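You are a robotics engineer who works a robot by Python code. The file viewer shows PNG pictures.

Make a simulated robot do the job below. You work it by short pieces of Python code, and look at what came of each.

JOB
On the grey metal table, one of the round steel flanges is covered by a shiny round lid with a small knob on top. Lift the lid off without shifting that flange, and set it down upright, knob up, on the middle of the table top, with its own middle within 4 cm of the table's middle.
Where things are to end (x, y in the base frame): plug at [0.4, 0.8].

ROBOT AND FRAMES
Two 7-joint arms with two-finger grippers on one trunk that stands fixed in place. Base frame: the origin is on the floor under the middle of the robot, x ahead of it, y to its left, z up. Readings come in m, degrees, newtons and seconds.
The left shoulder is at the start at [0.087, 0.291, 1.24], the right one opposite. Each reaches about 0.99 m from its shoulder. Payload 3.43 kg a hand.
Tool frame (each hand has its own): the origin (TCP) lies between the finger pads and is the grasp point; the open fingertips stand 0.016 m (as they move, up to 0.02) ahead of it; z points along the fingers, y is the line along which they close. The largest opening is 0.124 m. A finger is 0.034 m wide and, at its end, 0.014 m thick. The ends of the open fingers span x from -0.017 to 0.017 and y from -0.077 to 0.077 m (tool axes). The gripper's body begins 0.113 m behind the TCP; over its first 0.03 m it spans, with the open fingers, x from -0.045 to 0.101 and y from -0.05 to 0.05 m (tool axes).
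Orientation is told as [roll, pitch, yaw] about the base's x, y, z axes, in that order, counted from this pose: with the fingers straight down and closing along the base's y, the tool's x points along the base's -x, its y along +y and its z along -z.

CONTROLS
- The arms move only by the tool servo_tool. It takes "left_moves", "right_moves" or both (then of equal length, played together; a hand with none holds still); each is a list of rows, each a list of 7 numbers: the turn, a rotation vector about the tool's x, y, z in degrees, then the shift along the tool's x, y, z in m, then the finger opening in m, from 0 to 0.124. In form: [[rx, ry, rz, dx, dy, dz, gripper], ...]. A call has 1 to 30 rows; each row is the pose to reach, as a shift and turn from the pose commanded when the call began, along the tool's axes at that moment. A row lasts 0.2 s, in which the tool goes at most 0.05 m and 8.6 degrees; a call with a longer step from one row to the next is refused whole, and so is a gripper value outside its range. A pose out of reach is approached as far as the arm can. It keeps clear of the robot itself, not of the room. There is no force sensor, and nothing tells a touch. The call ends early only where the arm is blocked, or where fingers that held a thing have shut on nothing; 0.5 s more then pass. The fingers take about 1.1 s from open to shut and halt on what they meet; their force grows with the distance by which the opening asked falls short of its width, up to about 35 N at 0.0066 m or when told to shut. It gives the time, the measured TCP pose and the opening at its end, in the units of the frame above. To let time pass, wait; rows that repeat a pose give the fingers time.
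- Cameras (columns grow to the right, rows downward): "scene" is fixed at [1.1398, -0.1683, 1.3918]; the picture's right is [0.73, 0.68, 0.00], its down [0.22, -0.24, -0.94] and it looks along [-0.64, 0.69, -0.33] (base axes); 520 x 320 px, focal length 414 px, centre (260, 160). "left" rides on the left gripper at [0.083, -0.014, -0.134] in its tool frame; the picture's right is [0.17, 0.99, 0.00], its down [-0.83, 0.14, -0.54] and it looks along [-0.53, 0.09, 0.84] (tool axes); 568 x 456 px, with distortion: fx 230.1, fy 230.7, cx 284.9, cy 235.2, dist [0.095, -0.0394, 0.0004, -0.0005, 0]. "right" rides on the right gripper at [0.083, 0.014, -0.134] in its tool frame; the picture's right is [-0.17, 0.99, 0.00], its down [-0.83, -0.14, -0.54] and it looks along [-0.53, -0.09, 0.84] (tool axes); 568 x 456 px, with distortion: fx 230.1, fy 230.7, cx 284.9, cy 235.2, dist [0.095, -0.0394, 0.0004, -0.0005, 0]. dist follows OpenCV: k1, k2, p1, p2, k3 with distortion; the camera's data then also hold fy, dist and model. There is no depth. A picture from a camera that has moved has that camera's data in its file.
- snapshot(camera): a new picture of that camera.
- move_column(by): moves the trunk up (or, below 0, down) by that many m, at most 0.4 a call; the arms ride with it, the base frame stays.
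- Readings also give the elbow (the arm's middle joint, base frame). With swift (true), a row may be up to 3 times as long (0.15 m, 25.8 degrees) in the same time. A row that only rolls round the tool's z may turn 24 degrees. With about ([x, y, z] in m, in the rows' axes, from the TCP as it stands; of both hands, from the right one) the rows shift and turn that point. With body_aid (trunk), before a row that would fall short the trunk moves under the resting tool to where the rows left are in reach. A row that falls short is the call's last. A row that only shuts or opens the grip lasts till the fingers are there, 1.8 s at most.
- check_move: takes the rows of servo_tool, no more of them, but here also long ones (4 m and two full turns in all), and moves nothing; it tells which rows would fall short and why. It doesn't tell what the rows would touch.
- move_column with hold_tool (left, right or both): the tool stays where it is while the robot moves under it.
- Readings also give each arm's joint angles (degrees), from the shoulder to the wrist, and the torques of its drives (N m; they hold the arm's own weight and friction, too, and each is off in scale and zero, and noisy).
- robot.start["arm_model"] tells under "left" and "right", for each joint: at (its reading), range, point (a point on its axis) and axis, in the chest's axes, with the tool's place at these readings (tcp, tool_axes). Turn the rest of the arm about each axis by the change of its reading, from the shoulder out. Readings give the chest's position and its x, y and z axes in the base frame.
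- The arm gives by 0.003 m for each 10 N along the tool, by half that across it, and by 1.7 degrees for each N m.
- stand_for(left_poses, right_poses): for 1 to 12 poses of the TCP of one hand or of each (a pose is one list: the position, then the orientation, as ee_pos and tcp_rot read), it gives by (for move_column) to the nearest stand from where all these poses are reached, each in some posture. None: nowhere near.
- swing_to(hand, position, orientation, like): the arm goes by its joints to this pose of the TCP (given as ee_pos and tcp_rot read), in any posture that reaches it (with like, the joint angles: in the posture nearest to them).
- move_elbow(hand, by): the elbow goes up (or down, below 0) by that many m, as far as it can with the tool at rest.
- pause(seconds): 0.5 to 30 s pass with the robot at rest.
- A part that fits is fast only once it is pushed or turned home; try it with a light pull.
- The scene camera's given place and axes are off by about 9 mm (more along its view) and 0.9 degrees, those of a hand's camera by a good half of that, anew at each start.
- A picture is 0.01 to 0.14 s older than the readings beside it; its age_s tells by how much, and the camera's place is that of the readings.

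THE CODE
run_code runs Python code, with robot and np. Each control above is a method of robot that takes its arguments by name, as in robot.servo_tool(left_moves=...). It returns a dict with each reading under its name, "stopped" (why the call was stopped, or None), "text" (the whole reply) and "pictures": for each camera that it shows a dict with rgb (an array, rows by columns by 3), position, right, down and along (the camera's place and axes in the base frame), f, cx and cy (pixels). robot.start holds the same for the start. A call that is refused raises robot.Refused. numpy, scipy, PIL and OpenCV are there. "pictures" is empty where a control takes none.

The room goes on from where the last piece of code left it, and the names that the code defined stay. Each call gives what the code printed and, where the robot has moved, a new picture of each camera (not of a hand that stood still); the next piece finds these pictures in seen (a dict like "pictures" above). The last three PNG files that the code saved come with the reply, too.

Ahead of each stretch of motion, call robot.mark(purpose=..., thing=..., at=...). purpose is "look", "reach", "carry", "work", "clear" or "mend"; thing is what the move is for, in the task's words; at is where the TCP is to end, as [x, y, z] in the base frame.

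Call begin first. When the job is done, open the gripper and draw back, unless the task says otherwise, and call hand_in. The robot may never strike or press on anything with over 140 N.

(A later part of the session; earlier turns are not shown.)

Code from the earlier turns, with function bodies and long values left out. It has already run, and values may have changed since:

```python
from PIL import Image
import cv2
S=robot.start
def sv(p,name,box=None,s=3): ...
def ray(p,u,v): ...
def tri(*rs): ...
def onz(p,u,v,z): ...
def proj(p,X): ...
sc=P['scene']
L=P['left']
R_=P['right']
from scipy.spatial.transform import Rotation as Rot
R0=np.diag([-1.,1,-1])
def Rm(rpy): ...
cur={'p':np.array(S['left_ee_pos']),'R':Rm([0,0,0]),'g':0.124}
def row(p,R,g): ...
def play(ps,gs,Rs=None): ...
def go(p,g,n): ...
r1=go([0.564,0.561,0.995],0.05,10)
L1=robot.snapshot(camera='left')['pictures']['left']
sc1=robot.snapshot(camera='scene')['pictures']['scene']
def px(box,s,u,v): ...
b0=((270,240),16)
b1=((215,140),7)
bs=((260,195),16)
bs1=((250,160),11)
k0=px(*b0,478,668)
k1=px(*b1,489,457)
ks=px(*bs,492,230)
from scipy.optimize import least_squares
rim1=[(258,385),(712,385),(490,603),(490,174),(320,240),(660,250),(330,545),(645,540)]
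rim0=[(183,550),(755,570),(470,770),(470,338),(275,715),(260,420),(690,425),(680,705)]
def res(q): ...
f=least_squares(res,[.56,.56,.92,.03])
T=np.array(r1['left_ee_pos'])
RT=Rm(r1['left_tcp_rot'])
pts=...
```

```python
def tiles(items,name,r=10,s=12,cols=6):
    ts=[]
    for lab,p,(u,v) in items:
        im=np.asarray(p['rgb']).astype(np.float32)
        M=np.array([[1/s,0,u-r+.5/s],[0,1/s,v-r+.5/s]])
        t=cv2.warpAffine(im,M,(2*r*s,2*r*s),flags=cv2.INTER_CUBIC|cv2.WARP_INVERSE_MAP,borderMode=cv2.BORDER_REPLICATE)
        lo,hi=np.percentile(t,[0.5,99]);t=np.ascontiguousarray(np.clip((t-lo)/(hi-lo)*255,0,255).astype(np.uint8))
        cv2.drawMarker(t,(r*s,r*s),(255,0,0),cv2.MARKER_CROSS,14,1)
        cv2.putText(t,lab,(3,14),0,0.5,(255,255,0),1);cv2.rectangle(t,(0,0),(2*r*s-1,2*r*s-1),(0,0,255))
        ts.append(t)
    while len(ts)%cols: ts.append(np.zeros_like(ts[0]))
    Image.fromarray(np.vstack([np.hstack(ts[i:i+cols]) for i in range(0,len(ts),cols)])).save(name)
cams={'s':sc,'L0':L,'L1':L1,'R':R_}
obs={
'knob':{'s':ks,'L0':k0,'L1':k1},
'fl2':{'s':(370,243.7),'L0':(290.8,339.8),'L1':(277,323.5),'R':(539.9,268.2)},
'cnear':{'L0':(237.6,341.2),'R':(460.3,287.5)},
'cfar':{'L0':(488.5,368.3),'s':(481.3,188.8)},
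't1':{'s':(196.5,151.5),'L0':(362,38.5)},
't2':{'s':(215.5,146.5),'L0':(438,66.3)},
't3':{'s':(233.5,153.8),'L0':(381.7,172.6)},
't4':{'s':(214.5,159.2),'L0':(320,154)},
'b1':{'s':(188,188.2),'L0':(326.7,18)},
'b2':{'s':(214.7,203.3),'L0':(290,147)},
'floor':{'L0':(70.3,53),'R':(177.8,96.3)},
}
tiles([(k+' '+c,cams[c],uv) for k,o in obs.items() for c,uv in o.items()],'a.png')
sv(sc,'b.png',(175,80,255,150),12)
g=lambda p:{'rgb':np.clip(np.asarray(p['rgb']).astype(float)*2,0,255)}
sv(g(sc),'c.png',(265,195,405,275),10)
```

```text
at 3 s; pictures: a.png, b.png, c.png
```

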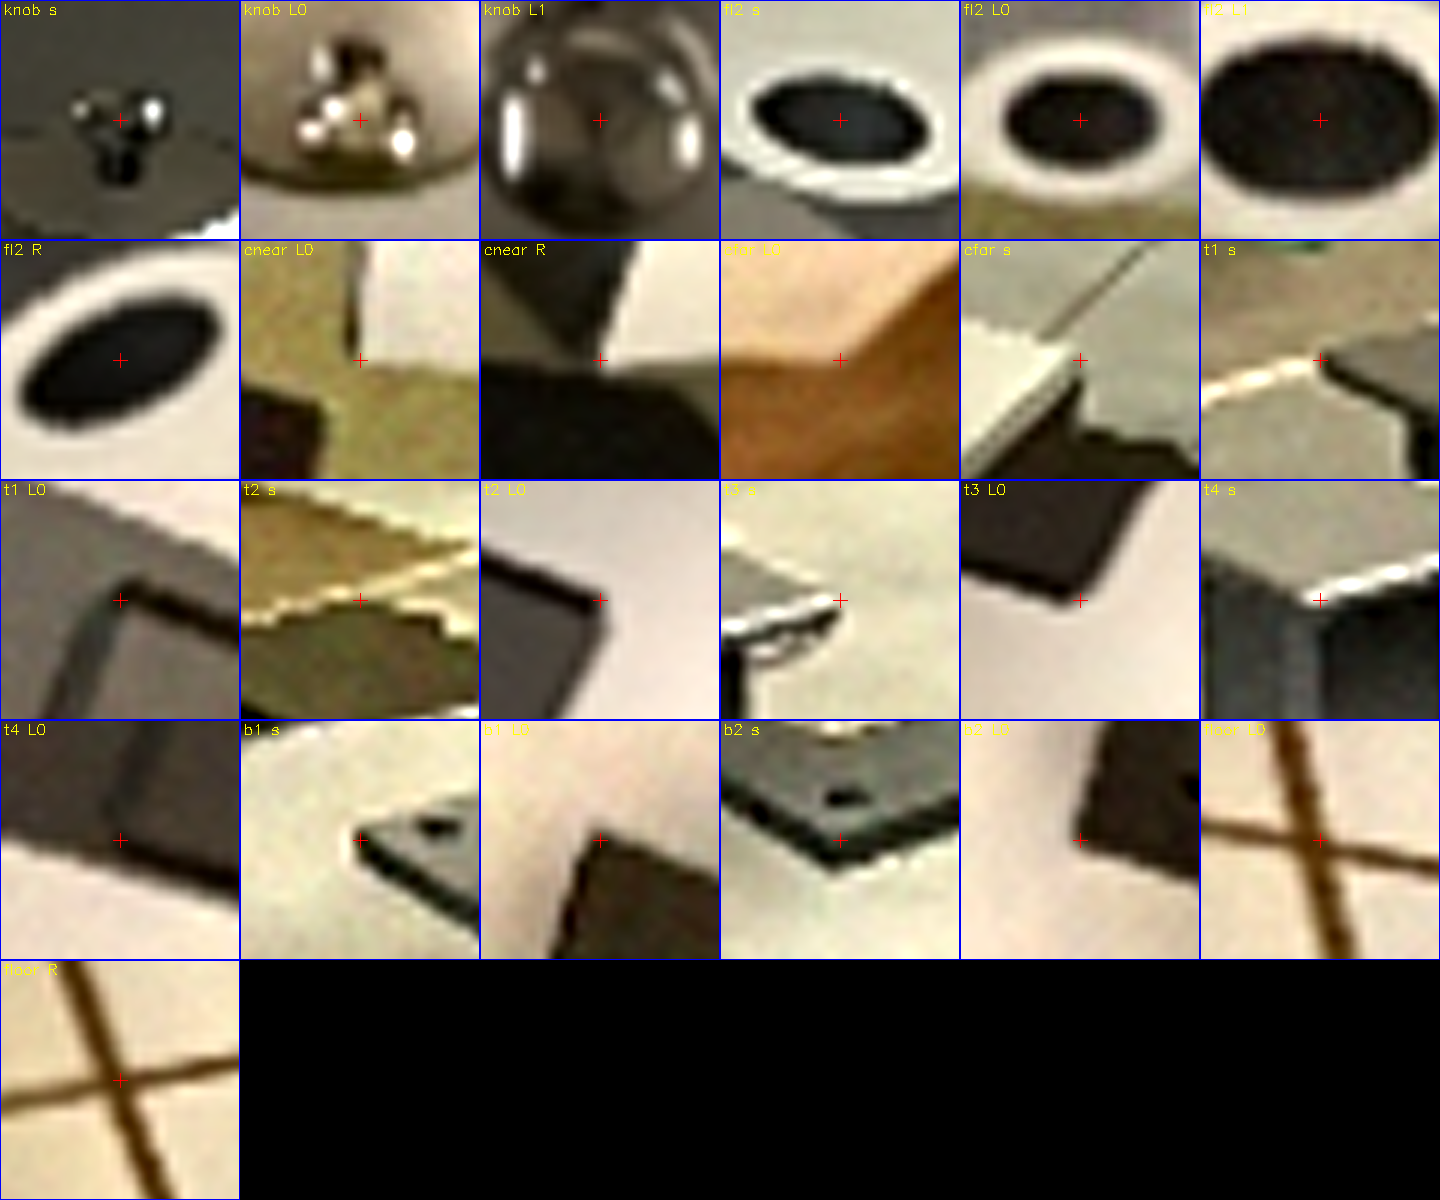

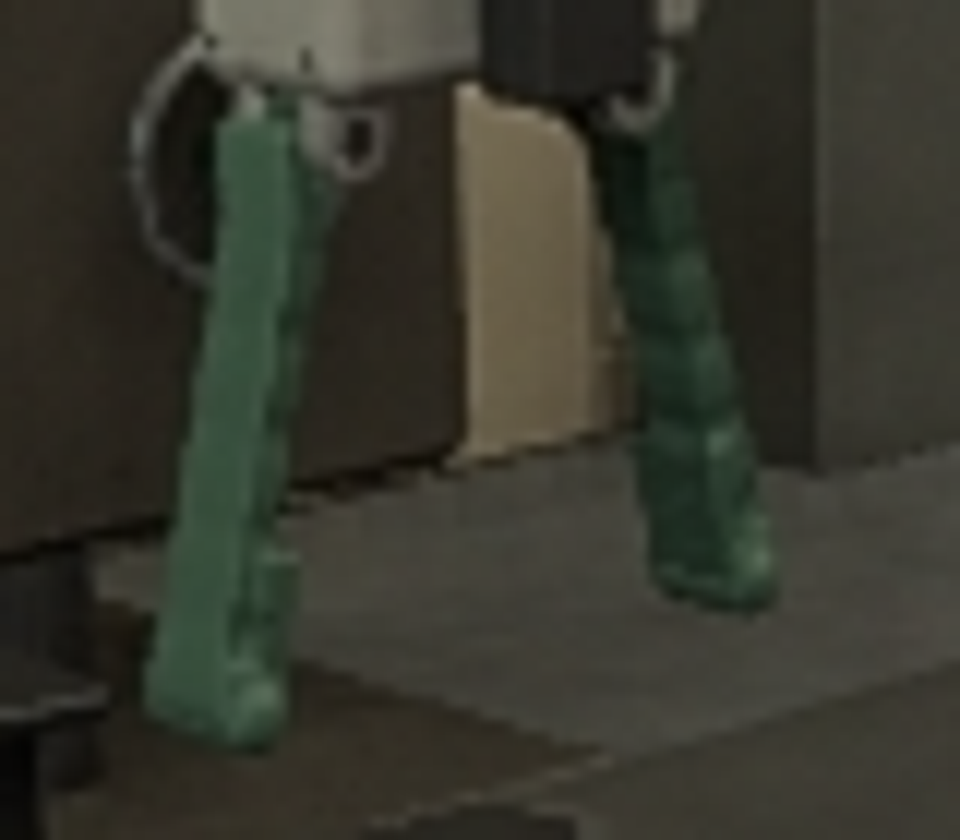

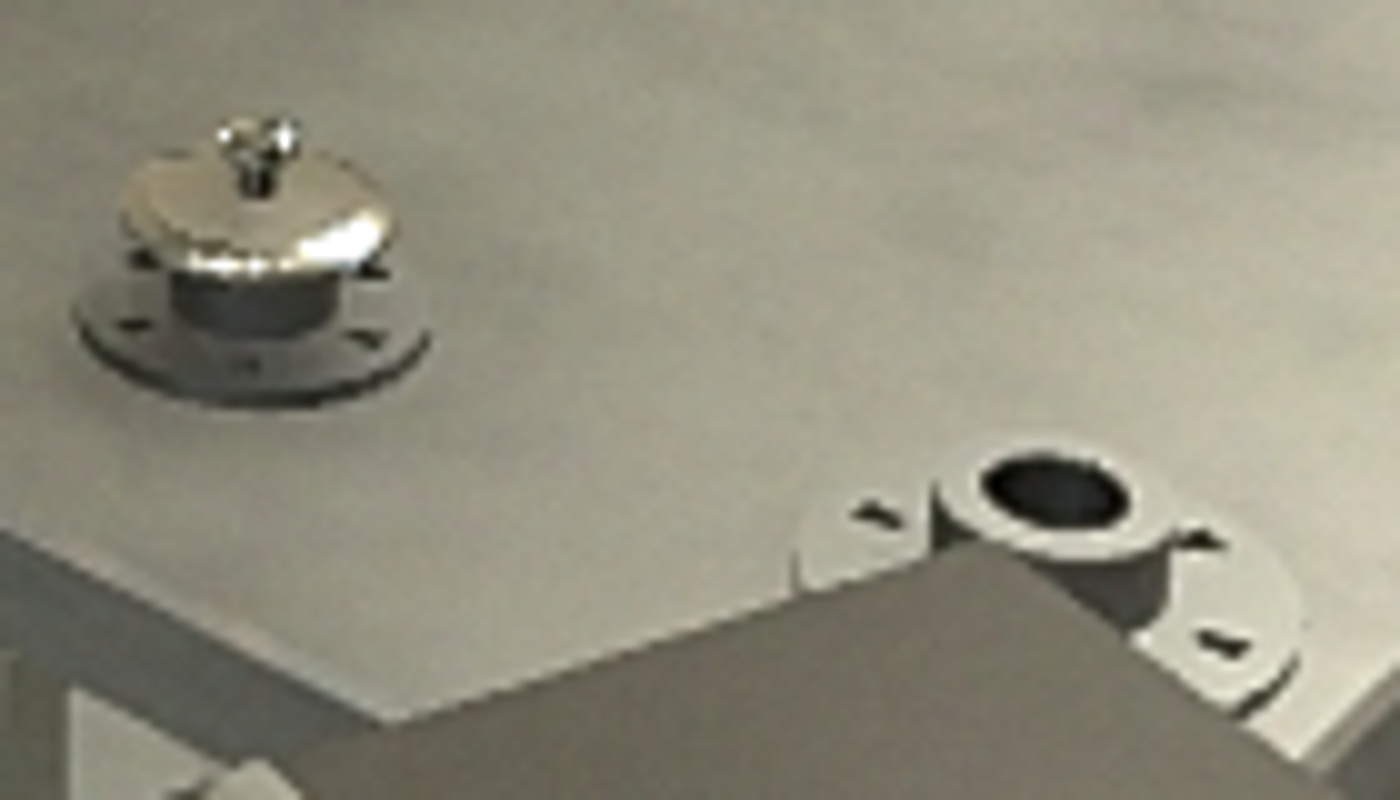

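```python
def dark(p,uv,r=3):
    im=np.asarray(p['rgb']).astype(float).mean(2);u,v=int(round(uv[0])),int(round(uv[1]))
    w=im[v-r:v+r+1,u-r-1:u+r+2];w=np.clip(np.median(w)*0.85-w,0,None)
    yy,xx=np.mgrid[v-r:v+r+1,u-r-1:u+r+2];return ((w*xx).sum()/w.sum(),(w*yy).sum()/w.sum())
obs['cnear']={'L0':(237.2,341.6),'R':(460.0,288.8)}
obs['cfar']={'L0':(488.5,369),'s':(481.1,187.8)}
obs['floor']={'L0':(69.7,53.4),'R':(177.8,96.6)}
obs['t1']={'s':(196.6,150.9),'L0':(362,38)}
obs['t4']={'s':(213.6,159.2),'L0':(319.2,153)}
obs['t3']={'s':(233.5,153.6),'L0':(381.7,173.4)}
obs['t2']={'s':(215.5,146.2),'L0':(438.8,67)}
obs['b1']={'s':(187.8,187.3),'L0':(326.5,17.3)}
obs['b2']={'s':(214.2,203.3),'L0':(289.4,147.3)}
bc=((265,195),10);br=((488,135),6)
h1=[('s',308,px(*bc,251,365)),('s',248,px(*bc,134,325)),('s',8,px(*bc,368,339)),('s',188,px(*bc,147,260)),
('R',248,px(*br,353,208)),('R',308,px(*br,322,313)),
('L0',188,px(*b0,473,218)),('L0',248,px(*b0,227,318)),('L0',128,px(*b0,700,330)),('L1',188,px(*b1,498,128)),('L1',248,px(*b1,303,224)),('L1',128,px(*b1,682,243))]
h2=[('s',188,px(*bc,877,515)),('s',68,px(*bc,1197,540)),('s',8,px(*bc,1222,643)),
('R',248,px(*br,169,740)),('R',308,px(*br,141,824)),('R',188,px(*br,297,680)),('R',128,px(*br,386,701))]
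h2+=[('L1',a,dark(L1,uv)) for a,uv in [(188,(279,294)),(248,(256,302)),(128,(301,306)),(308,(255,319)),(68,(298,323))]]
h2+=[('L0',a,dark(L,uv,2)) for a,uv in [(188,(292,321)),(248,(277,325.5)),(128,(306,327.5)),(308,(276,336)),(68,(304,338))]]
poses={'L0':(np.array(S['left_ee_pos']),Rm(S['left_tcp_rot'])),'L1':(T,RT)}
fing=[('s','L0',-1,-1,px((175,80),12,252,712)),('s','L0',-1,1,px((175,80),12,748,578)),
('s','L1',-1,-1,px(*bs1,385,378)),('s','L1',-1,1,px(*bs1,573,292)),
('L1','L1',1,-1,px(*b1,203,493)),('L1','L1',1,1,px(*b1,793,581)),
('L0','L0',1,-1,px((160,185),9,265,177)),('L0','L0',1,1,px((350,210),9,260,202))]
rims=[('L0',px(*b0,*a)) for a in rim0]+[('L1',px(*b1,*a)) for a in rim1]
def adj(p,e):
    A=np.c_[p['right'],p['down'],p['along']];B=A@Rot.from_rotvec(e[3:],degrees=True).as_matrix()
    return {**p,'position':p['position']+A@e[:3],'right':B[:,0],'down':B[:,1],'along':B[:,2]}
init={'es':np.zeros(6),'eL':np.zeros(6),'eR':np.zeros(6),'nL0':np.zeros(6),'nL1':np.zeros(6),'f1':[.57,.56,.885,0,.034],'f2':[.78,.58,.885,0,.04],'lid':[.57,.56,.91,.033],'gL0':[.07,.009],'gL1':[.031,.013]}
for k,o in obs.items(): init[k]=tri(*[ray(cams[c],*uv) for c,uv in o.items()])[0]
def solve():
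    ks_=list(init);n=np.cumsum([0]+[len(init[k]) for k in ks_])
    un=lambda x:{k:x[n[i]:n[i+1]] for i,k in enumerate(ks_)}
    def C(q): return {c:adj(p,q['e'+c[0]]+(q['n'+c] if c[0]=='L' else 0)) for c,p in cams.items()}
    def F(x,show=False):
        q=un(x);c=C(q);o=[]
        def add(l,r):
            o.append(np.ravel(r))
            if show and np.abs(r).max()>1.5: print(l,np.round(r,1))
        add('es',q['es']/[.006,.006,.012,.6,.6,.6])
        for k in ('eL','eR'): add(k,q[k]/[.003,.003,.005,.35,.35,.35])
        for k in poses:
            add(k,q['n'+k]/[.0004,.0004,.0004,.08,.08,.08]);add('g'+k,(q['g'+k]-init['g'+k])/[.002,.001])
        for k,ob in obs.items():
            for cc,uv in ob.items(): add(k+cc,(proj(c[cc],q[k])-uv)/(.4 if k in('fl2','floor') else .8))
        add('floor',q['floor'][2]/.002);add('tab',(q['cnear'][2]-q['cfar'][2])/.001)
        for k,hs in (('f1',h1),('f2',h2)):
            for cc,a,uv in hs:
                t=np.radians(a+q[k][3]);add(k+cc+str(a),(proj(c[cc],q[k][:3]+q[k][4]*np.array([np.cos(t),np.sin(t),0]))-uv)/.5)
        add('c2',(q['f2'][:2]-q['fl2'][:2])/.0005);add('c1',(q['lid'][:2]-q['knob'][:2])/.0005)
        for cc,ps,sx,sy,uv in fing:
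            add('fing'+cc+ps,(proj(c[cc],poses[ps][0]+poses[ps][1]@[sx*.010,sy*q['g'+ps][0],q['g'+ps][1]])-uv)/(.7 if cc=='s' else 2))
        for cc,uv in rims:
            oo,d=ray(c[cc],*uv);X=oo+d*(q['lid'][2]-oo[2])/d[2];add('rim',(np.hypot(*(X[:2]-q['lid'][:2]))-q['lid'][3])/.001)
        return np.concatenate(o)
    f=least_squares(F,np.concatenate([np.array(init[k],float) for k in ks_]),x_scale='jac')
    F(f.x,True);sd=un(np.sqrt(np.diag(np.linalg.inv(f.jac.T@f.jac))));q=un(f.x)
    print(f.cost,len(f.fun))
    for k in q: print(k,q[k].round(4),sd[k].round(4))
    return q,C(q)
np.set_printoptions(suppress=True,linewidth=160)
q,C=solve()
```

```text
eL [-0.  -0.7 -1.9  0.  -0.2  0.4]
14.628009188801615 180
es [ 0.0014  0.0004 -0.0004 -0.6824 -0.0136 -0.2672] [0.0043 0.0043 0.0048 0.2385 0.2341 0.1962]
eL [-0.     -0.0021 -0.0094  0.009  -0.0848  0.1358] [0.0009 0.001  0.0015 0.184  0.1728 0.1757]
eR [ 0.0027  0.0015  0.0031 -0.207   0.4675  0.2631] [0.0025 0.0023 0.0023 0.2003 0.1827 0.1861]
nL0 [ 0.     -0.     -0.0001 -0.0178  0.0216 -0.0175] [0.0004 0.0004 0.0004 0.0692 0.0711 0.0745]
nL1 [-0.     -0.      0.      0.0182 -0.026   0.0246] [0.0004 0.0004 0.0004 0.0725 0.0743 0.0755]
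f1 [ 0.57    0.5597  0.8846 -1.3632  0.0338] [0.0009 0.0009 0.0014 0.5682 0.0003]
f2 [ 0.7782  0.5821  0.8847 -3.5251  0.0409] [0.0015 0.0012 0.0018 0.4784 0.0003]
lid [0.5703 0.56   0.9097 0.0341] [0.0011 0.0009 0.0018 0.0003]
gL0 [0.0695 0.0086] [0.0009 0.0009]
gL1 [0.0321 0.0135] [0.0008 0.0009]
knob [0.5702 0.5601 0.9276] [0.0011 0.0009 0.0019]
fl2 [0.7782 0.5823 0.9063] [0.0015 0.0012 0.0018]
cnear [0.8489 0.4537 0.8785] [0.004  0.0022 0.0031]
cfar [0.8456 1.1494 0.8784] [0.0034 0.0049 0.0031]
t1 [0.2369 0.538  1.0068] [0.0013 0.0013 0.0031]
t2 [0.2447 0.6046 1.0076] [0.0013 0.002  0.0032]
t3 [0.3327 0.5942 1.0077] [0.0012 0.0016 0.0026]
t4 [0.3233 0.5268 1.0057] [0.0012 0.0012 0.0026]
b1 [0.2086 0.52   0.8893] [0.0016 0.0014 0.0034]
b2 [0.3472 0.5029 0.8886] [0.0014 0.0014 0.0027]
floor [ 0.3302 -0.4033 -0.0001] [0.0042 0.005  0.002 ]
at 3 s; pictures: none, as the robot has not moved
```

```python
robot.mark(purpose='reach',thing='shiny round lid (its knob)',at=[0.570,0.560,0.939])
r2=go([0.5693,0.5604,0.939],0.04,6)
L2=robot.snapshot(camera='left')['pictures']['left'];rr=robot.snapshot(camera='scene');sc2=rr['pictures']['scene']
print(rr['text'])
sv(L2,'a.png',(215,165,355,305),7);sv(g(sc2),'b.png',(255,175,325,245),14)
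c2=adj(L2,q['eL']);print((proj(c2,q['knob'])+.5-(215,165))*7)
```

```text
{'stopped': None, 'clock': 4.4, 'left_ee_pos': [0.5713, 0.5577, 0.9398], 'left_tcp_rot': [0.0, 0.2, -0.1], 'left_opening': 0.0391, 'left_joint angles': [-18.0, 134.4, 17.3, 89.1, -49.7, 28.1, 125.6], 'left_joint torques': [17.2, 12.95, 7.24, -5.02, -0.02, -0.13, -0.09]}
taken
[[511.29944697 449.17058771]]
at 4 s; pictures: scene, left, a.png, b.png
```

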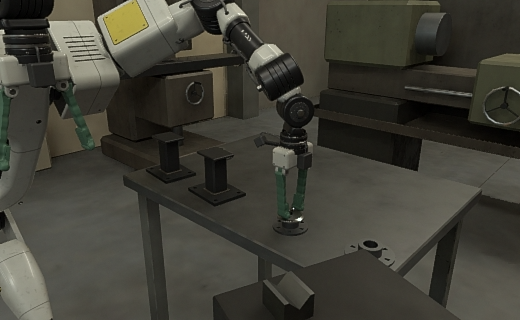

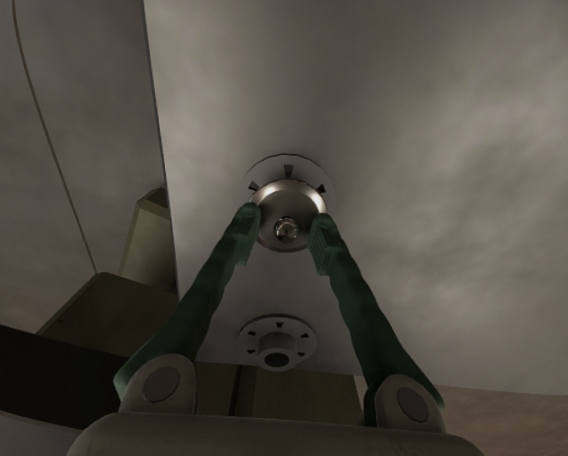

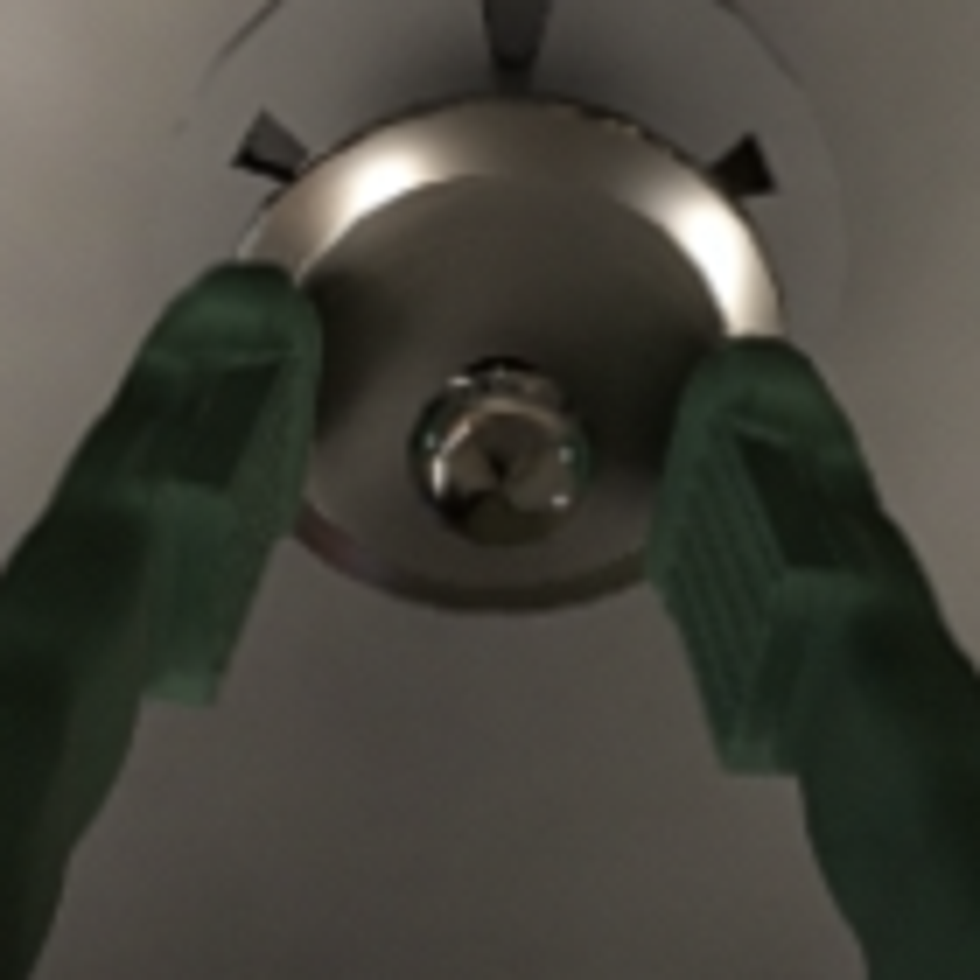

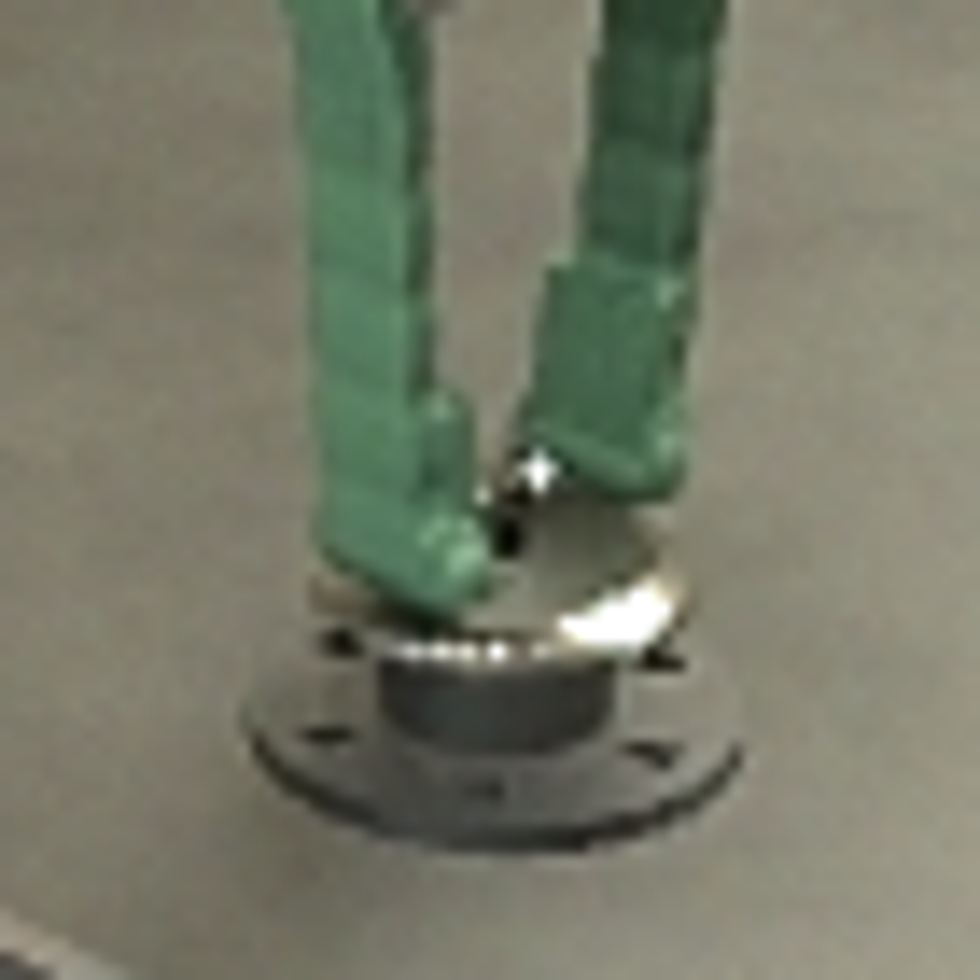

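```python
print({a:b for a,b in L2.items() if a!='rgb'})
def toolpose(p):
    A1=np.c_[L1['right'],L1['down'],L1['along']];A=np.c_[p['right'],p['down'],p['along']]
    D=A@np.linalg.inv(A1);return p['position']+D@(T-L1['position']),D@RT
print(toolpose(L2)[0],toolpose(L)[0])
b2=((215,165),7)
cams['L2']=L2;poses['L2']=toolpose(L2);init['nL2']=np.zeros(6);init['gL2']=[.027,.0135]
obs['knob']['L2']=px(*b2,501,451);obs['fl2']['L2']=(276,359.6)
h1+=[('L2',248,px(*b2,274,152)),('L2',128,px(*b2,741,171)),('L2',188,px(*b2,515,36))]
rims+=[('L2',px(*b2,*a)) for a in [(515,94),(236,256),(786,335),(500,611),(300,535),(640,578),(340,142),(690,160)]]
fing+=[('L2','L2',1,-1,px(*b2,250,328)),('L2','L2',1,1,px(*b2,752,404)),('s','L2',-1,-1,px((255,175),14,447,566)),('s','L2',-1,1,px((255,175),14,648,463))]
q,C=solve()
def zon(p,uv,xy):
    o,d=ray(p,*uv);t=(np.array(xy)-o[:2])@d[:2]/(d[:2]@d[:2]);return (o+t*d).round(4)
print('stem base',zon(C['s'],px(*bs,490,302),q['knob'][:2]))
```

```text
{'position': array([0.4889, 0.5446, 1.0716]), 'right': array([-0.1647,  0.9863,  0.001 ]), 'down': array([0.8336, 0.1387, 0.5347]), 'along': array([ 0.5272,  0.089 , -0.845 ]), 'f': 230.1, 'cx': 284.9, 'cy': 235.2, 'fy': 230.7, 'dist': array([ 0.095 , -0.0394,  0.0004, -0.0005,  0.    ]), 'model': 'radial', 'age_s': 0.119}
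[0.5724989  0.5580159  0.93809507] [0.36458933 0.4985845  1.10418701]
eL [ 0.1 -0.8 -2.  -0.2 -0.5  0.4]
f1L2188 [[-0.1 -2.3]]
22.163447737194495 214
es [ 0.0015  0.0003 -0.0026 -0.7177 -0.0025 -0.2997] [0.0043 0.0043 0.0043 0.2359 0.232  0.1793]
eL [ 0.0003 -0.0023 -0.0098 -0.0808 -0.1883  0.1226] [0.0008 0.0008 0.0014 0.1607 0.1546 0.1733]
eR [ 0.0021  0.0018  0.0024 -0.281   0.3948  0.2923] [0.0025 0.0022 0.0022 0.192  0.1722 0.1844]
nL0 [ 0.     -0.0001 -0.0001 -0.0117  0.015  -0.0004] [0.0004 0.0004 0.0004 0.0677 0.0704 0.0737]
nL1 [-0.0002  0.0002  0.0002 -0.0226 -0.0631  0.0427] [0.0003 0.0003 0.0004 0.0651 0.0674 0.0732]
f1 [ 0.5711  0.5595  0.8841 -1.2765  0.0338] [0.0007 0.0007 0.0011 0.4318 0.0003]
f2 [ 0.7797  0.5814  0.8848 -3.5608  0.041 ] [0.0012 0.001  0.0014 0.4775 0.0003]
lid [0.571  0.5596 0.9096 0.0341] [0.001  0.0007 0.0016 0.0003]
gL0 [0.0696 0.0088] [0.0009 0.0009]
gL1 [0.0322 0.0136] [0.0008 0.0008]
knob [0.571  0.5596 0.9269] [0.001  0.0007 0.0016]
fl2 [0.7797 0.5815 0.9064] [0.0012 0.001  0.0014]
cnear [0.8505 0.4528 0.8785] [0.0038 0.002  0.0027]
cfar [0.8471 1.1491 0.8785] [0.0032 0.0044 0.0027]
t1 [0.2369 0.5381 1.0061] [0.0012 0.0013 0.0031]
t2 [0.2448 0.6048 1.007 ] [0.0012 0.0019 0.0032]
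t3 [0.3329 0.5943 1.0072] [0.0011 0.0015 0.0025]
t4 [0.3236 0.5267 1.0051] [0.0011 0.0011 0.0025]
b1 [0.2087 0.5198 0.8884] [0.0015 0.0014 0.0034]
b2 [0.3476 0.5026 0.8879] [0.0013 0.0013 0.0026]
floor [ 0.3309 -0.4057 -0.0001] [0.0039 0.0047 0.002 ]
nL2 [ 0.0002 -0.0002 -0.0002  0.0301  0.0383 -0.0359] [0.0003 0.0003 0.0004 0.0709 0.0726 0.0745]
gL2 [0.0275 0.0133] [0.0008 0.0009]
stem base [0.5704 0.5592 0.915 ]
at 4 s; pictures: none, as the robot has not moved
```

```python
pg=cur['p']+[-0.0003,0.0012,-0.0015]
robot.mark(purpose='reach',thing='shiny round lid (its knob)',at=list(map(float,pg)))
r3=play([pg,pg,pg,pg],[0.031,0.023,0.017,0.012])
L3=robot.snapshot(camera='left')['pictures']['left'];sc3=robot.snapshot(camera='scene')['pictures']['scene']
sv(L3,'a.png',(215,145,355,285),7);sv(g(sc3),'b.png',(255,175,325,245),14)
```

```text
{'stopped': None, 'clock': 6.0, 'left_ee_pos': [0.5696, 0.5603, 0.9367], 'left_tcp_rot': [-0.1, 0.1, -0.1], 'left_opening': 0.0201, 'left_joint angles': [-18.0, 134.2, 17.2, 89.1, -49.6, 27.9, 125.5], 'left_joint torques': [16.42, 13.19, 7.66, -5.94, 0.0, -0.06, -0.11]}
at 6 s; pictures: scene, left, a.png, b.png
```

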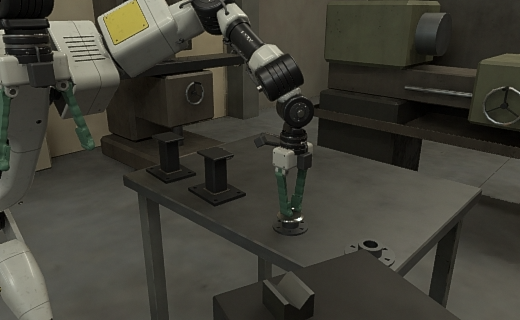

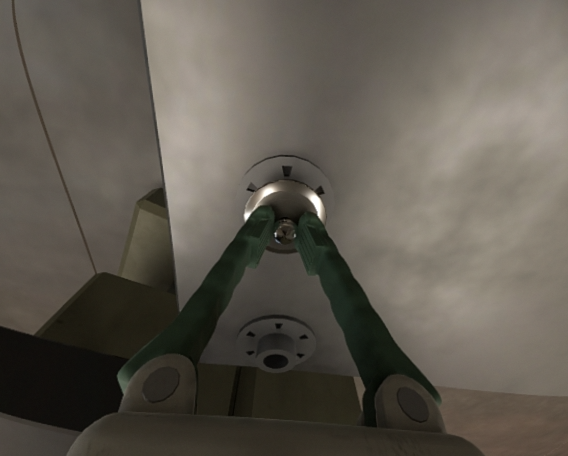

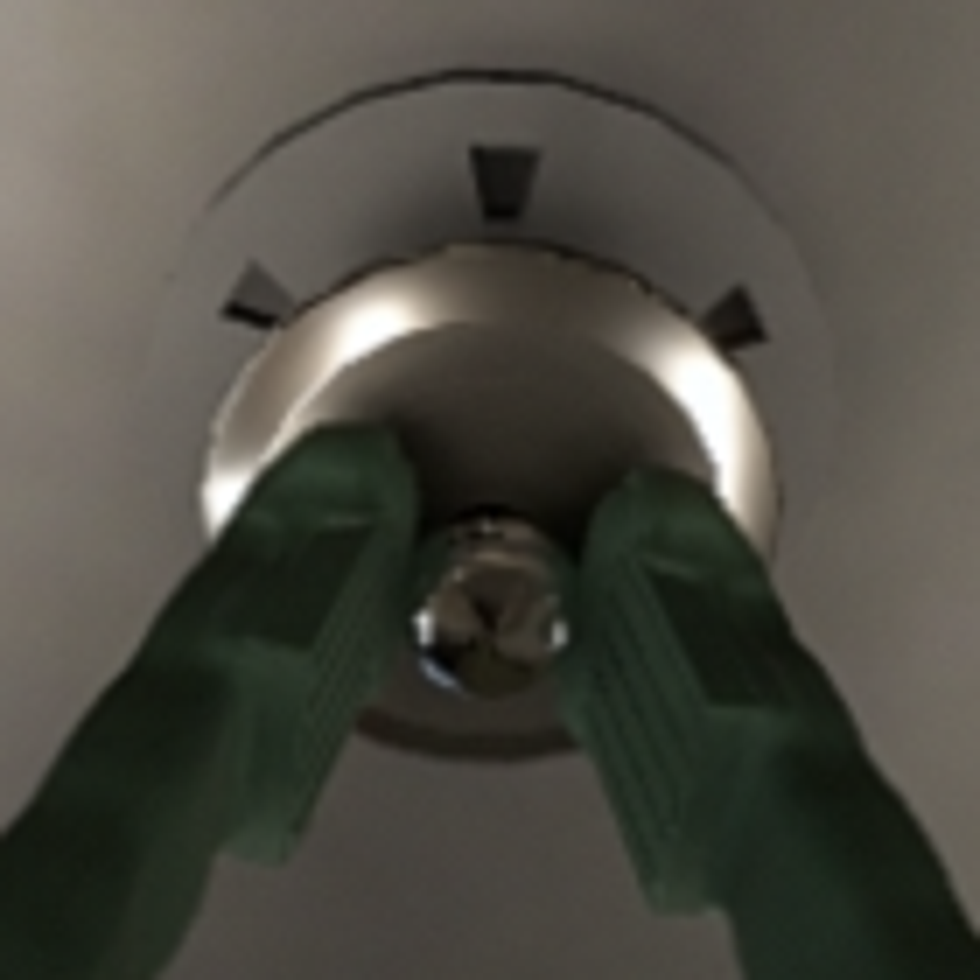

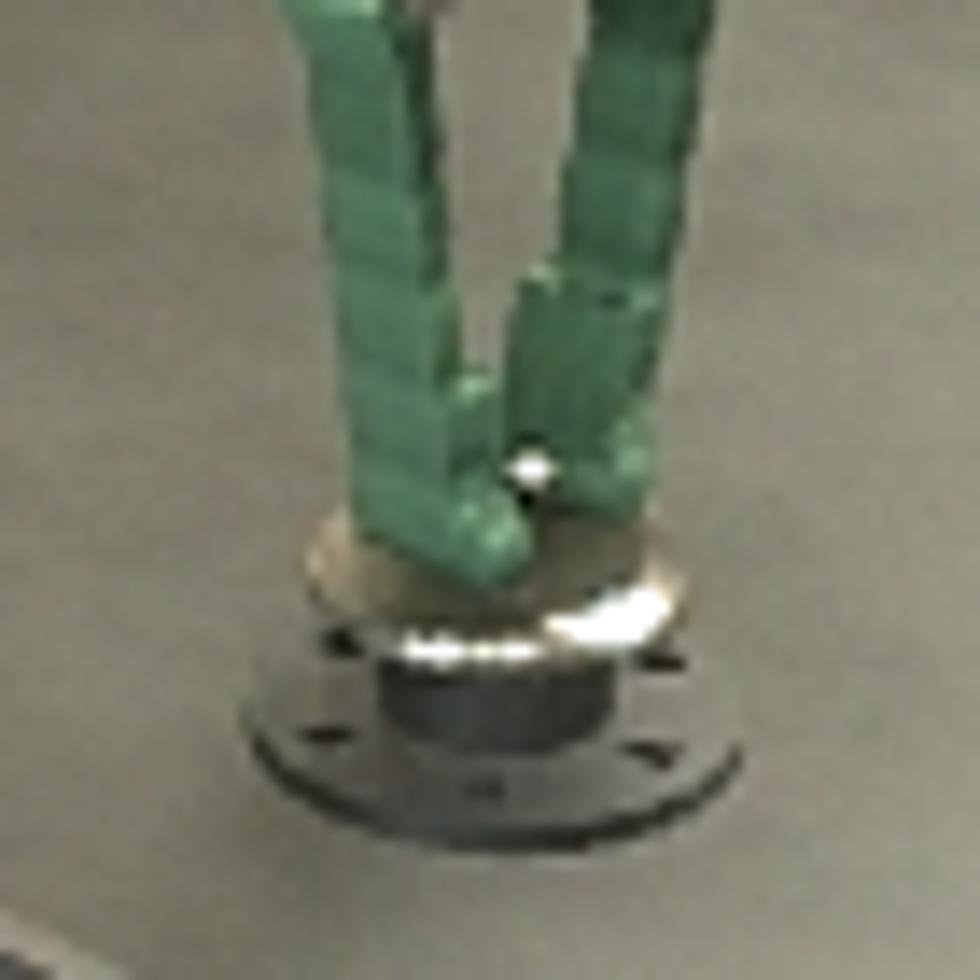

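```python
robot.mark(purpose='carry',thing='shiny round lid',at=[0.397,0.80,0.915])
r4=play([pg+[0,0,d] for d in (0.003,0.008,0.016,0.027,0.040,0.050,0.055)],[0.012]*7)
L4=robot.snapshot(camera='left')['pictures']['left'];sc4=robot.snapshot(camera='scene')['pictures']['scene'];R4=robot.snapshot(camera='right')['pictures']['right']
sv(L4,'a.png',(215,140,355,280),7);sv(g(sc4),'b.png',(250,165,330,245),12);sv(R4,'c.png',(508,135,568,225),10)
```

```text
{'stopped': None, 'clock': 7.8, 'left_ee_pos': [0.5713, 0.5617, 0.993], 'left_tcp_rot': [0.0, 0.1, 0.0], 'left_opening': 0.0184, 'left_joint angles': [-11.6, 135.6, 16.3, 88.9, -54.2, 32.3, 123.6], 'left_joint torques': [16.25, 15.87, 7.48, -6.83, -0.08, -0.04, -0.12]}
at 8 s; pictures: scene, left, a.png, b.png, c.png
```

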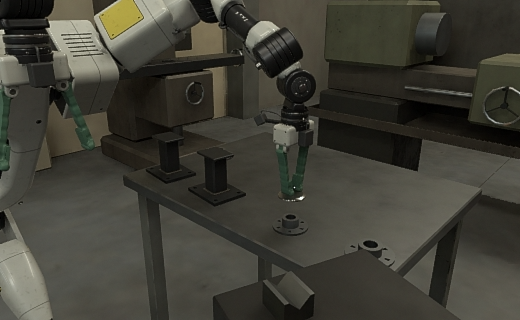

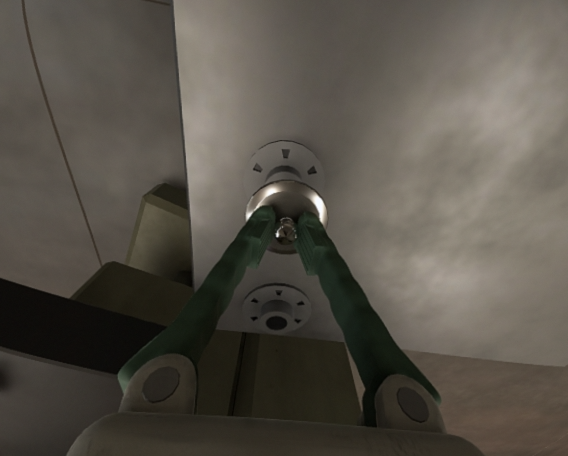

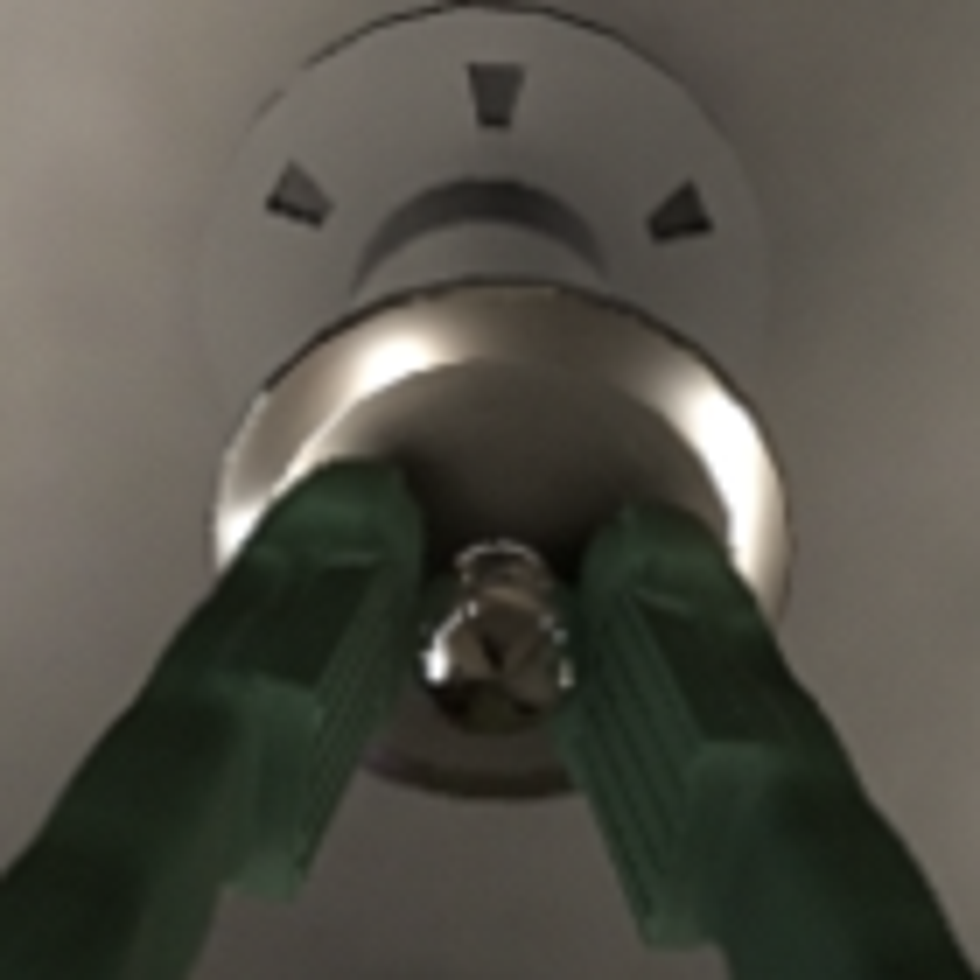

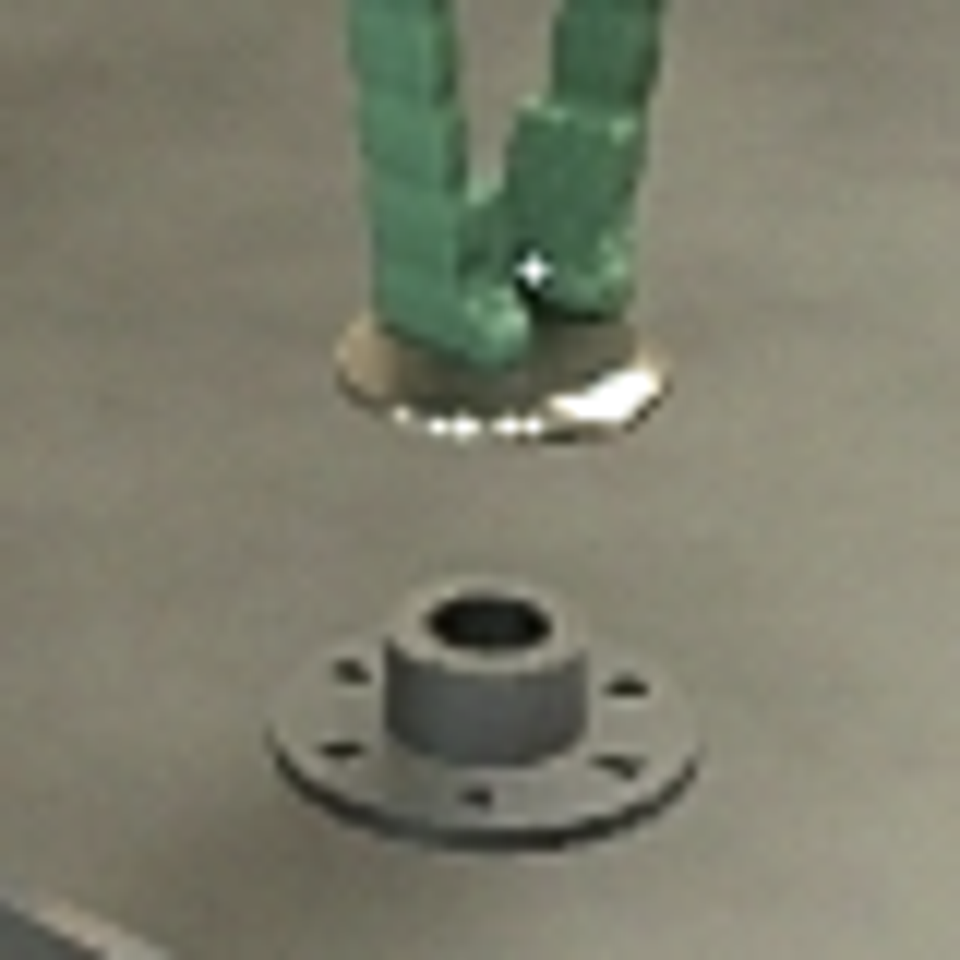

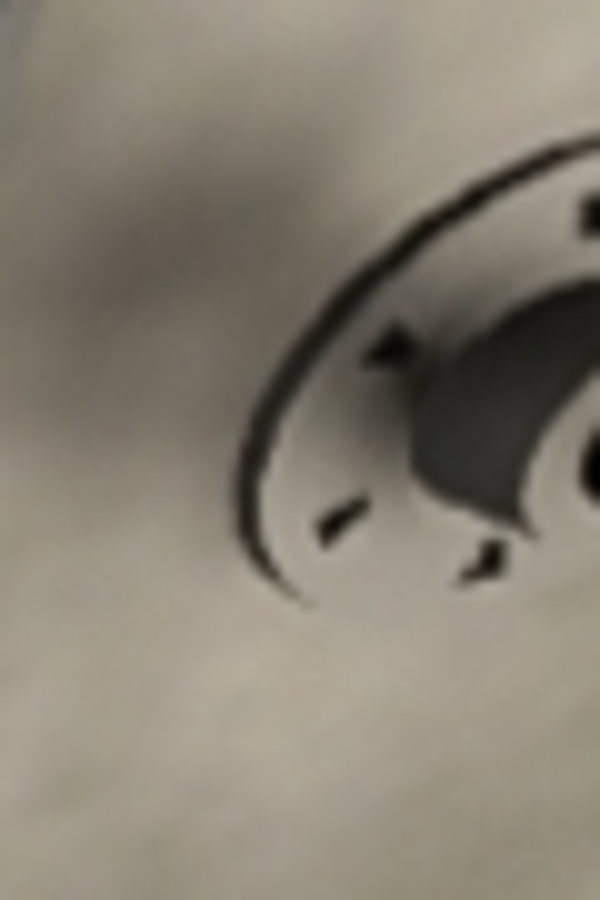

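```python
b4=((250,165),12)
print('flange top',zon(C['s'],px(*b4,489,622),q['f1'][:2]))
d=(q['f1'][:3]-C['s']['position'])@C['s']['along'];rad=(705-266)/12/2*d/sc['f'];print(rad)
u=C['s']['position'][:2]-q['f1'][:2];u/=np.linalg.norm(u)
print('flange bottom',zon(C['s'],px(*b4,490,852),q['f1'][:2]+rad*u),zon(C['s'],px(*b4,490,828),q['f1'][:2]+rad*u))
print('lid lower edge',zon(C['s'],px(*bs,490,443),q['lid'][:2]+.034*u))
cs=[onz(C['s'],*uv,0.879) for uv in [(123.2,175.3),(265.5,131.5),(481.1,187.8)]]+[q['cnear']]
print(cs,np.mean(cs,0))
print(onz(C['s'],176.5,171,0.885))
# path
goal=np.array([0.397,0.800,0.9145])
n=14;t=np.arange(1,n+1)/n
sm=lambda t:(lambda a:a*a*(3-2*a))(np.clip(t,0,1))
ps=[np.r_[cur['p'][:2]+(goal-cur['p'])[:2]*sm(a/0.8),cur['p'][2]+(goal-cur['p'])[2]*sm((a-0.25)/0.75)] for a in t]
print(np.round(ps,3));print(robot.check_move(left_moves=[row(p,cur['R'],0.012) for p in ps])['text'])
```

```text
flange top [0.571  0.5594 0.9068]
0.046011682332083234
flange bottom [0.6007 0.5243 0.8792] [0.6006 0.5242 0.8847]
lid lower edge [0.592  0.5328 0.9088]
[array([-0.0396,  0.4471,  0.879 ]), array([-0.0511,  1.1531,  0.879 ]), array([0.8469, 1.1514, 0.879 ]), array([0.85054345, 0.4527593 , 0.87853503])] [0.40168586 0.80108983 0.87888376]
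[0.0678 0.5815 0.885 ]
[[0.565 0.567 0.992]
 [0.555 0.582 0.992]
 [0.539 0.604 0.992]
 [0.519 0.631 0.992]
 [0.497 0.662 0.988]
 [0.474 0.694 0.981]
 [0.451 0.725 0.972]
 [0.431 0.753 0.962]
 [0.414 0.776 0.951]
 [0.403 0.792 0.94 ]
 [0.397 0.8   0.93 ]
 [0.397 0.8   0.922]
 [0.397 0.8   0.916]
 [0.397 0.8   0.914]]
every row is in reach
at 8 s; pictures: scene
```

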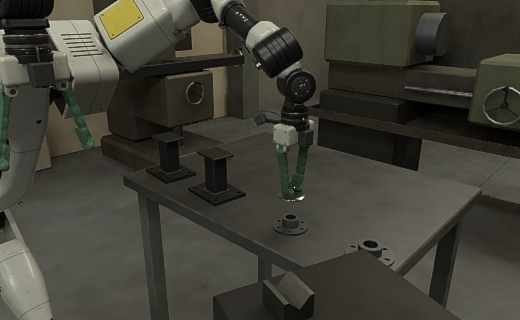

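```python
goal=np.array([0.400,0.800,0.909])
n=15;t=np.arange(1,n+1)/n
ps=[np.r_[cur['p'][:2]+(goal-cur['p'])[:2]*sm(a/0.75),cur['p'][2]+(goal-cur['p'])[2]*sm((a-0.25)/0.75)] for a in t]
robot.mark(purpose='carry',thing='shiny round lid',at=[0.4,0.8,0.909])
r5=play(ps,[0.012]*n)
L5=robot.snapshot(camera='left')['pictures']['left'];sc5=robot.snapshot(camera='scene')['pictures']['scene']
uv=proj(C['s'],[0.4,0.8,0.882])[0];print(uv);bx=(int(uv[0])-35,int(uv[1])-45,int(uv[0])+35,int(uv[1])+25)
sv(L5,'a.png',(215,140,355,280),7);sv(g(sc5),'b.png',bx,14);print(bx)
```

```text
{'stopped': None, 'clock': 10.9, 'left_ee_pos': [0.4029, 0.8003, 0.9087], 'left_tcp_rot': [0.0, 0.1, -0.1], 'left_opening': 0.0184, 'left_joint angles': [1.6, 114.0, -12.2, 75.3, -51.6, 30.5, 90.1], 'left_joint torques': [10.29, 29.25, 7.02, -5.94, -0.07, -0.14, -0.17]}
[295.88623289 180.10837321]
(260, 135, 330, 205)
at 11 s; pictures: scene, left, a.png, b.png
```

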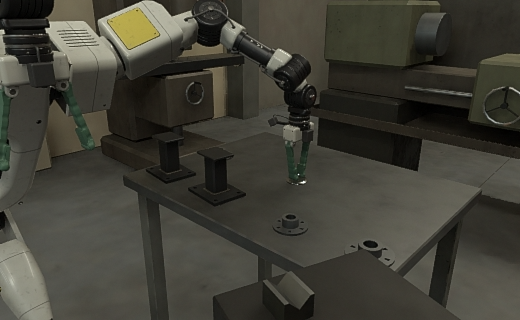

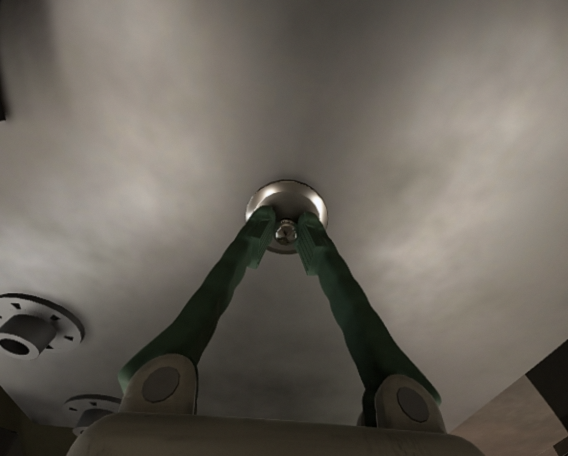

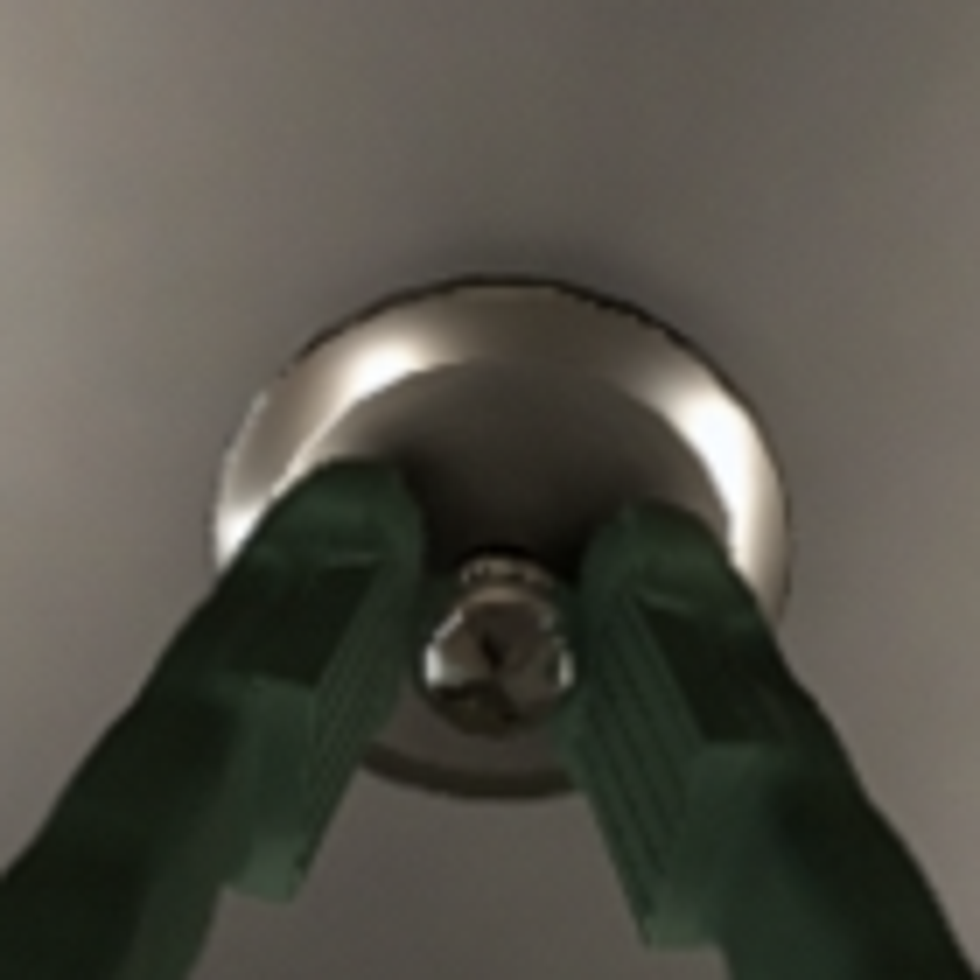

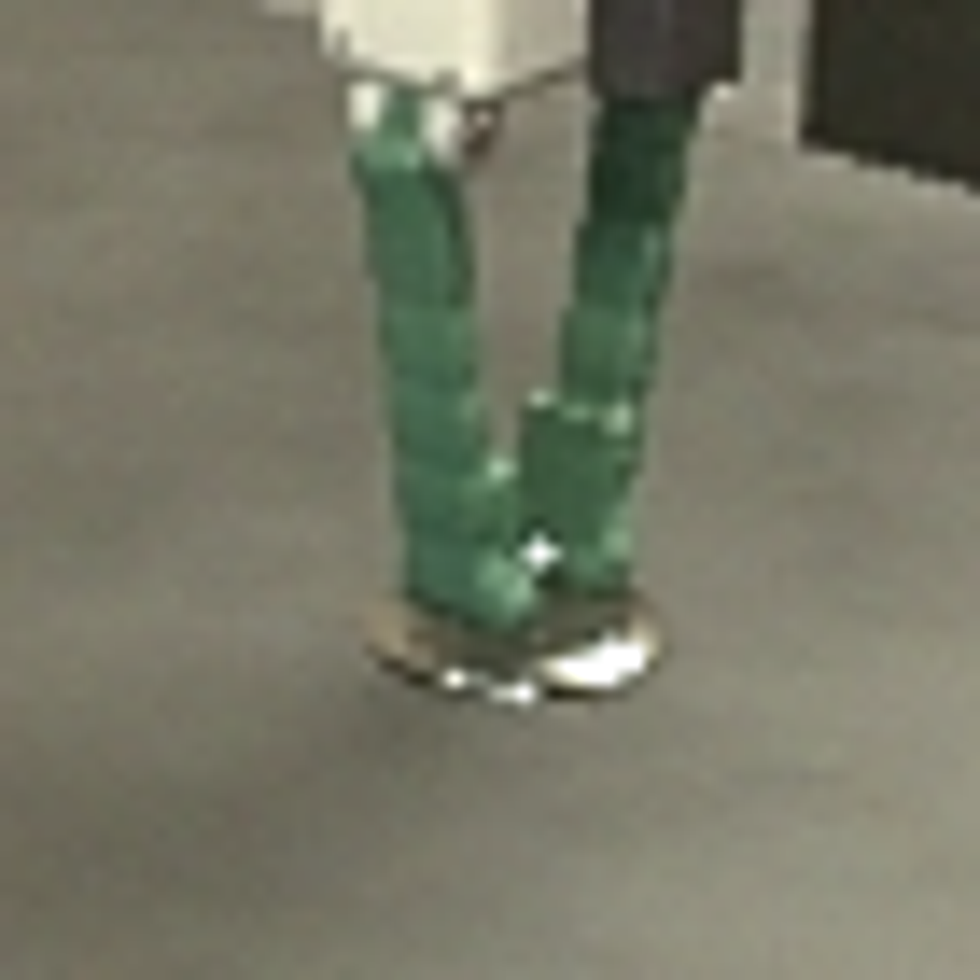

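```python
robot.mark(purpose='clear',thing='shiny round lid',at=[0.4,0.8,1.04])
p0=cur['p'].copy()
dz=[-0.0005,-0.0005,-0.0005,0.0,0.008,0.028,0.058,0.09,0.116,0.131]
gs=[0.018,0.027,0.039,0.05,0.06,0.07,0.08,0.08,0.08,0.08]
r6=play([p0+[0,0,d] for d in dz],gs)
L6=robot.snapshot(camera='left')['pictures']['left'];sc6=robot.snapshot(camera='scene')['pictures']['scene']
sv(L6,'a.png',(235,130,335,230),9);sv(g(sc6),'b.png',(250,160,330,245),11)
df=np.abs(np.asarray(sc6['rgb']).astype(float)-np.asarray(sc['rgb']).astype(float))*5
sv({'rgb':np.clip(df,0,255)},'c.png',None,2)
```

```text
{'stopped': None, 'clock': 14.0, 'left_ee_pos': [0.401, 0.7987, 1.0405], 'left_tcp_rot': [-0.1, 0.1, 0.0], 'left_opening': 0.0805, 'left_joint angles': [14.0, 123.9, -18.9, 75.2, -60.0, 40.7, 86.0], 'left_joint torques': [9.47, 31.55, 7.28, -8.05, 0.02, 0.02, -0.16]}
at 14 s; pictures: scene, left, a.png, b.png, c.png
```

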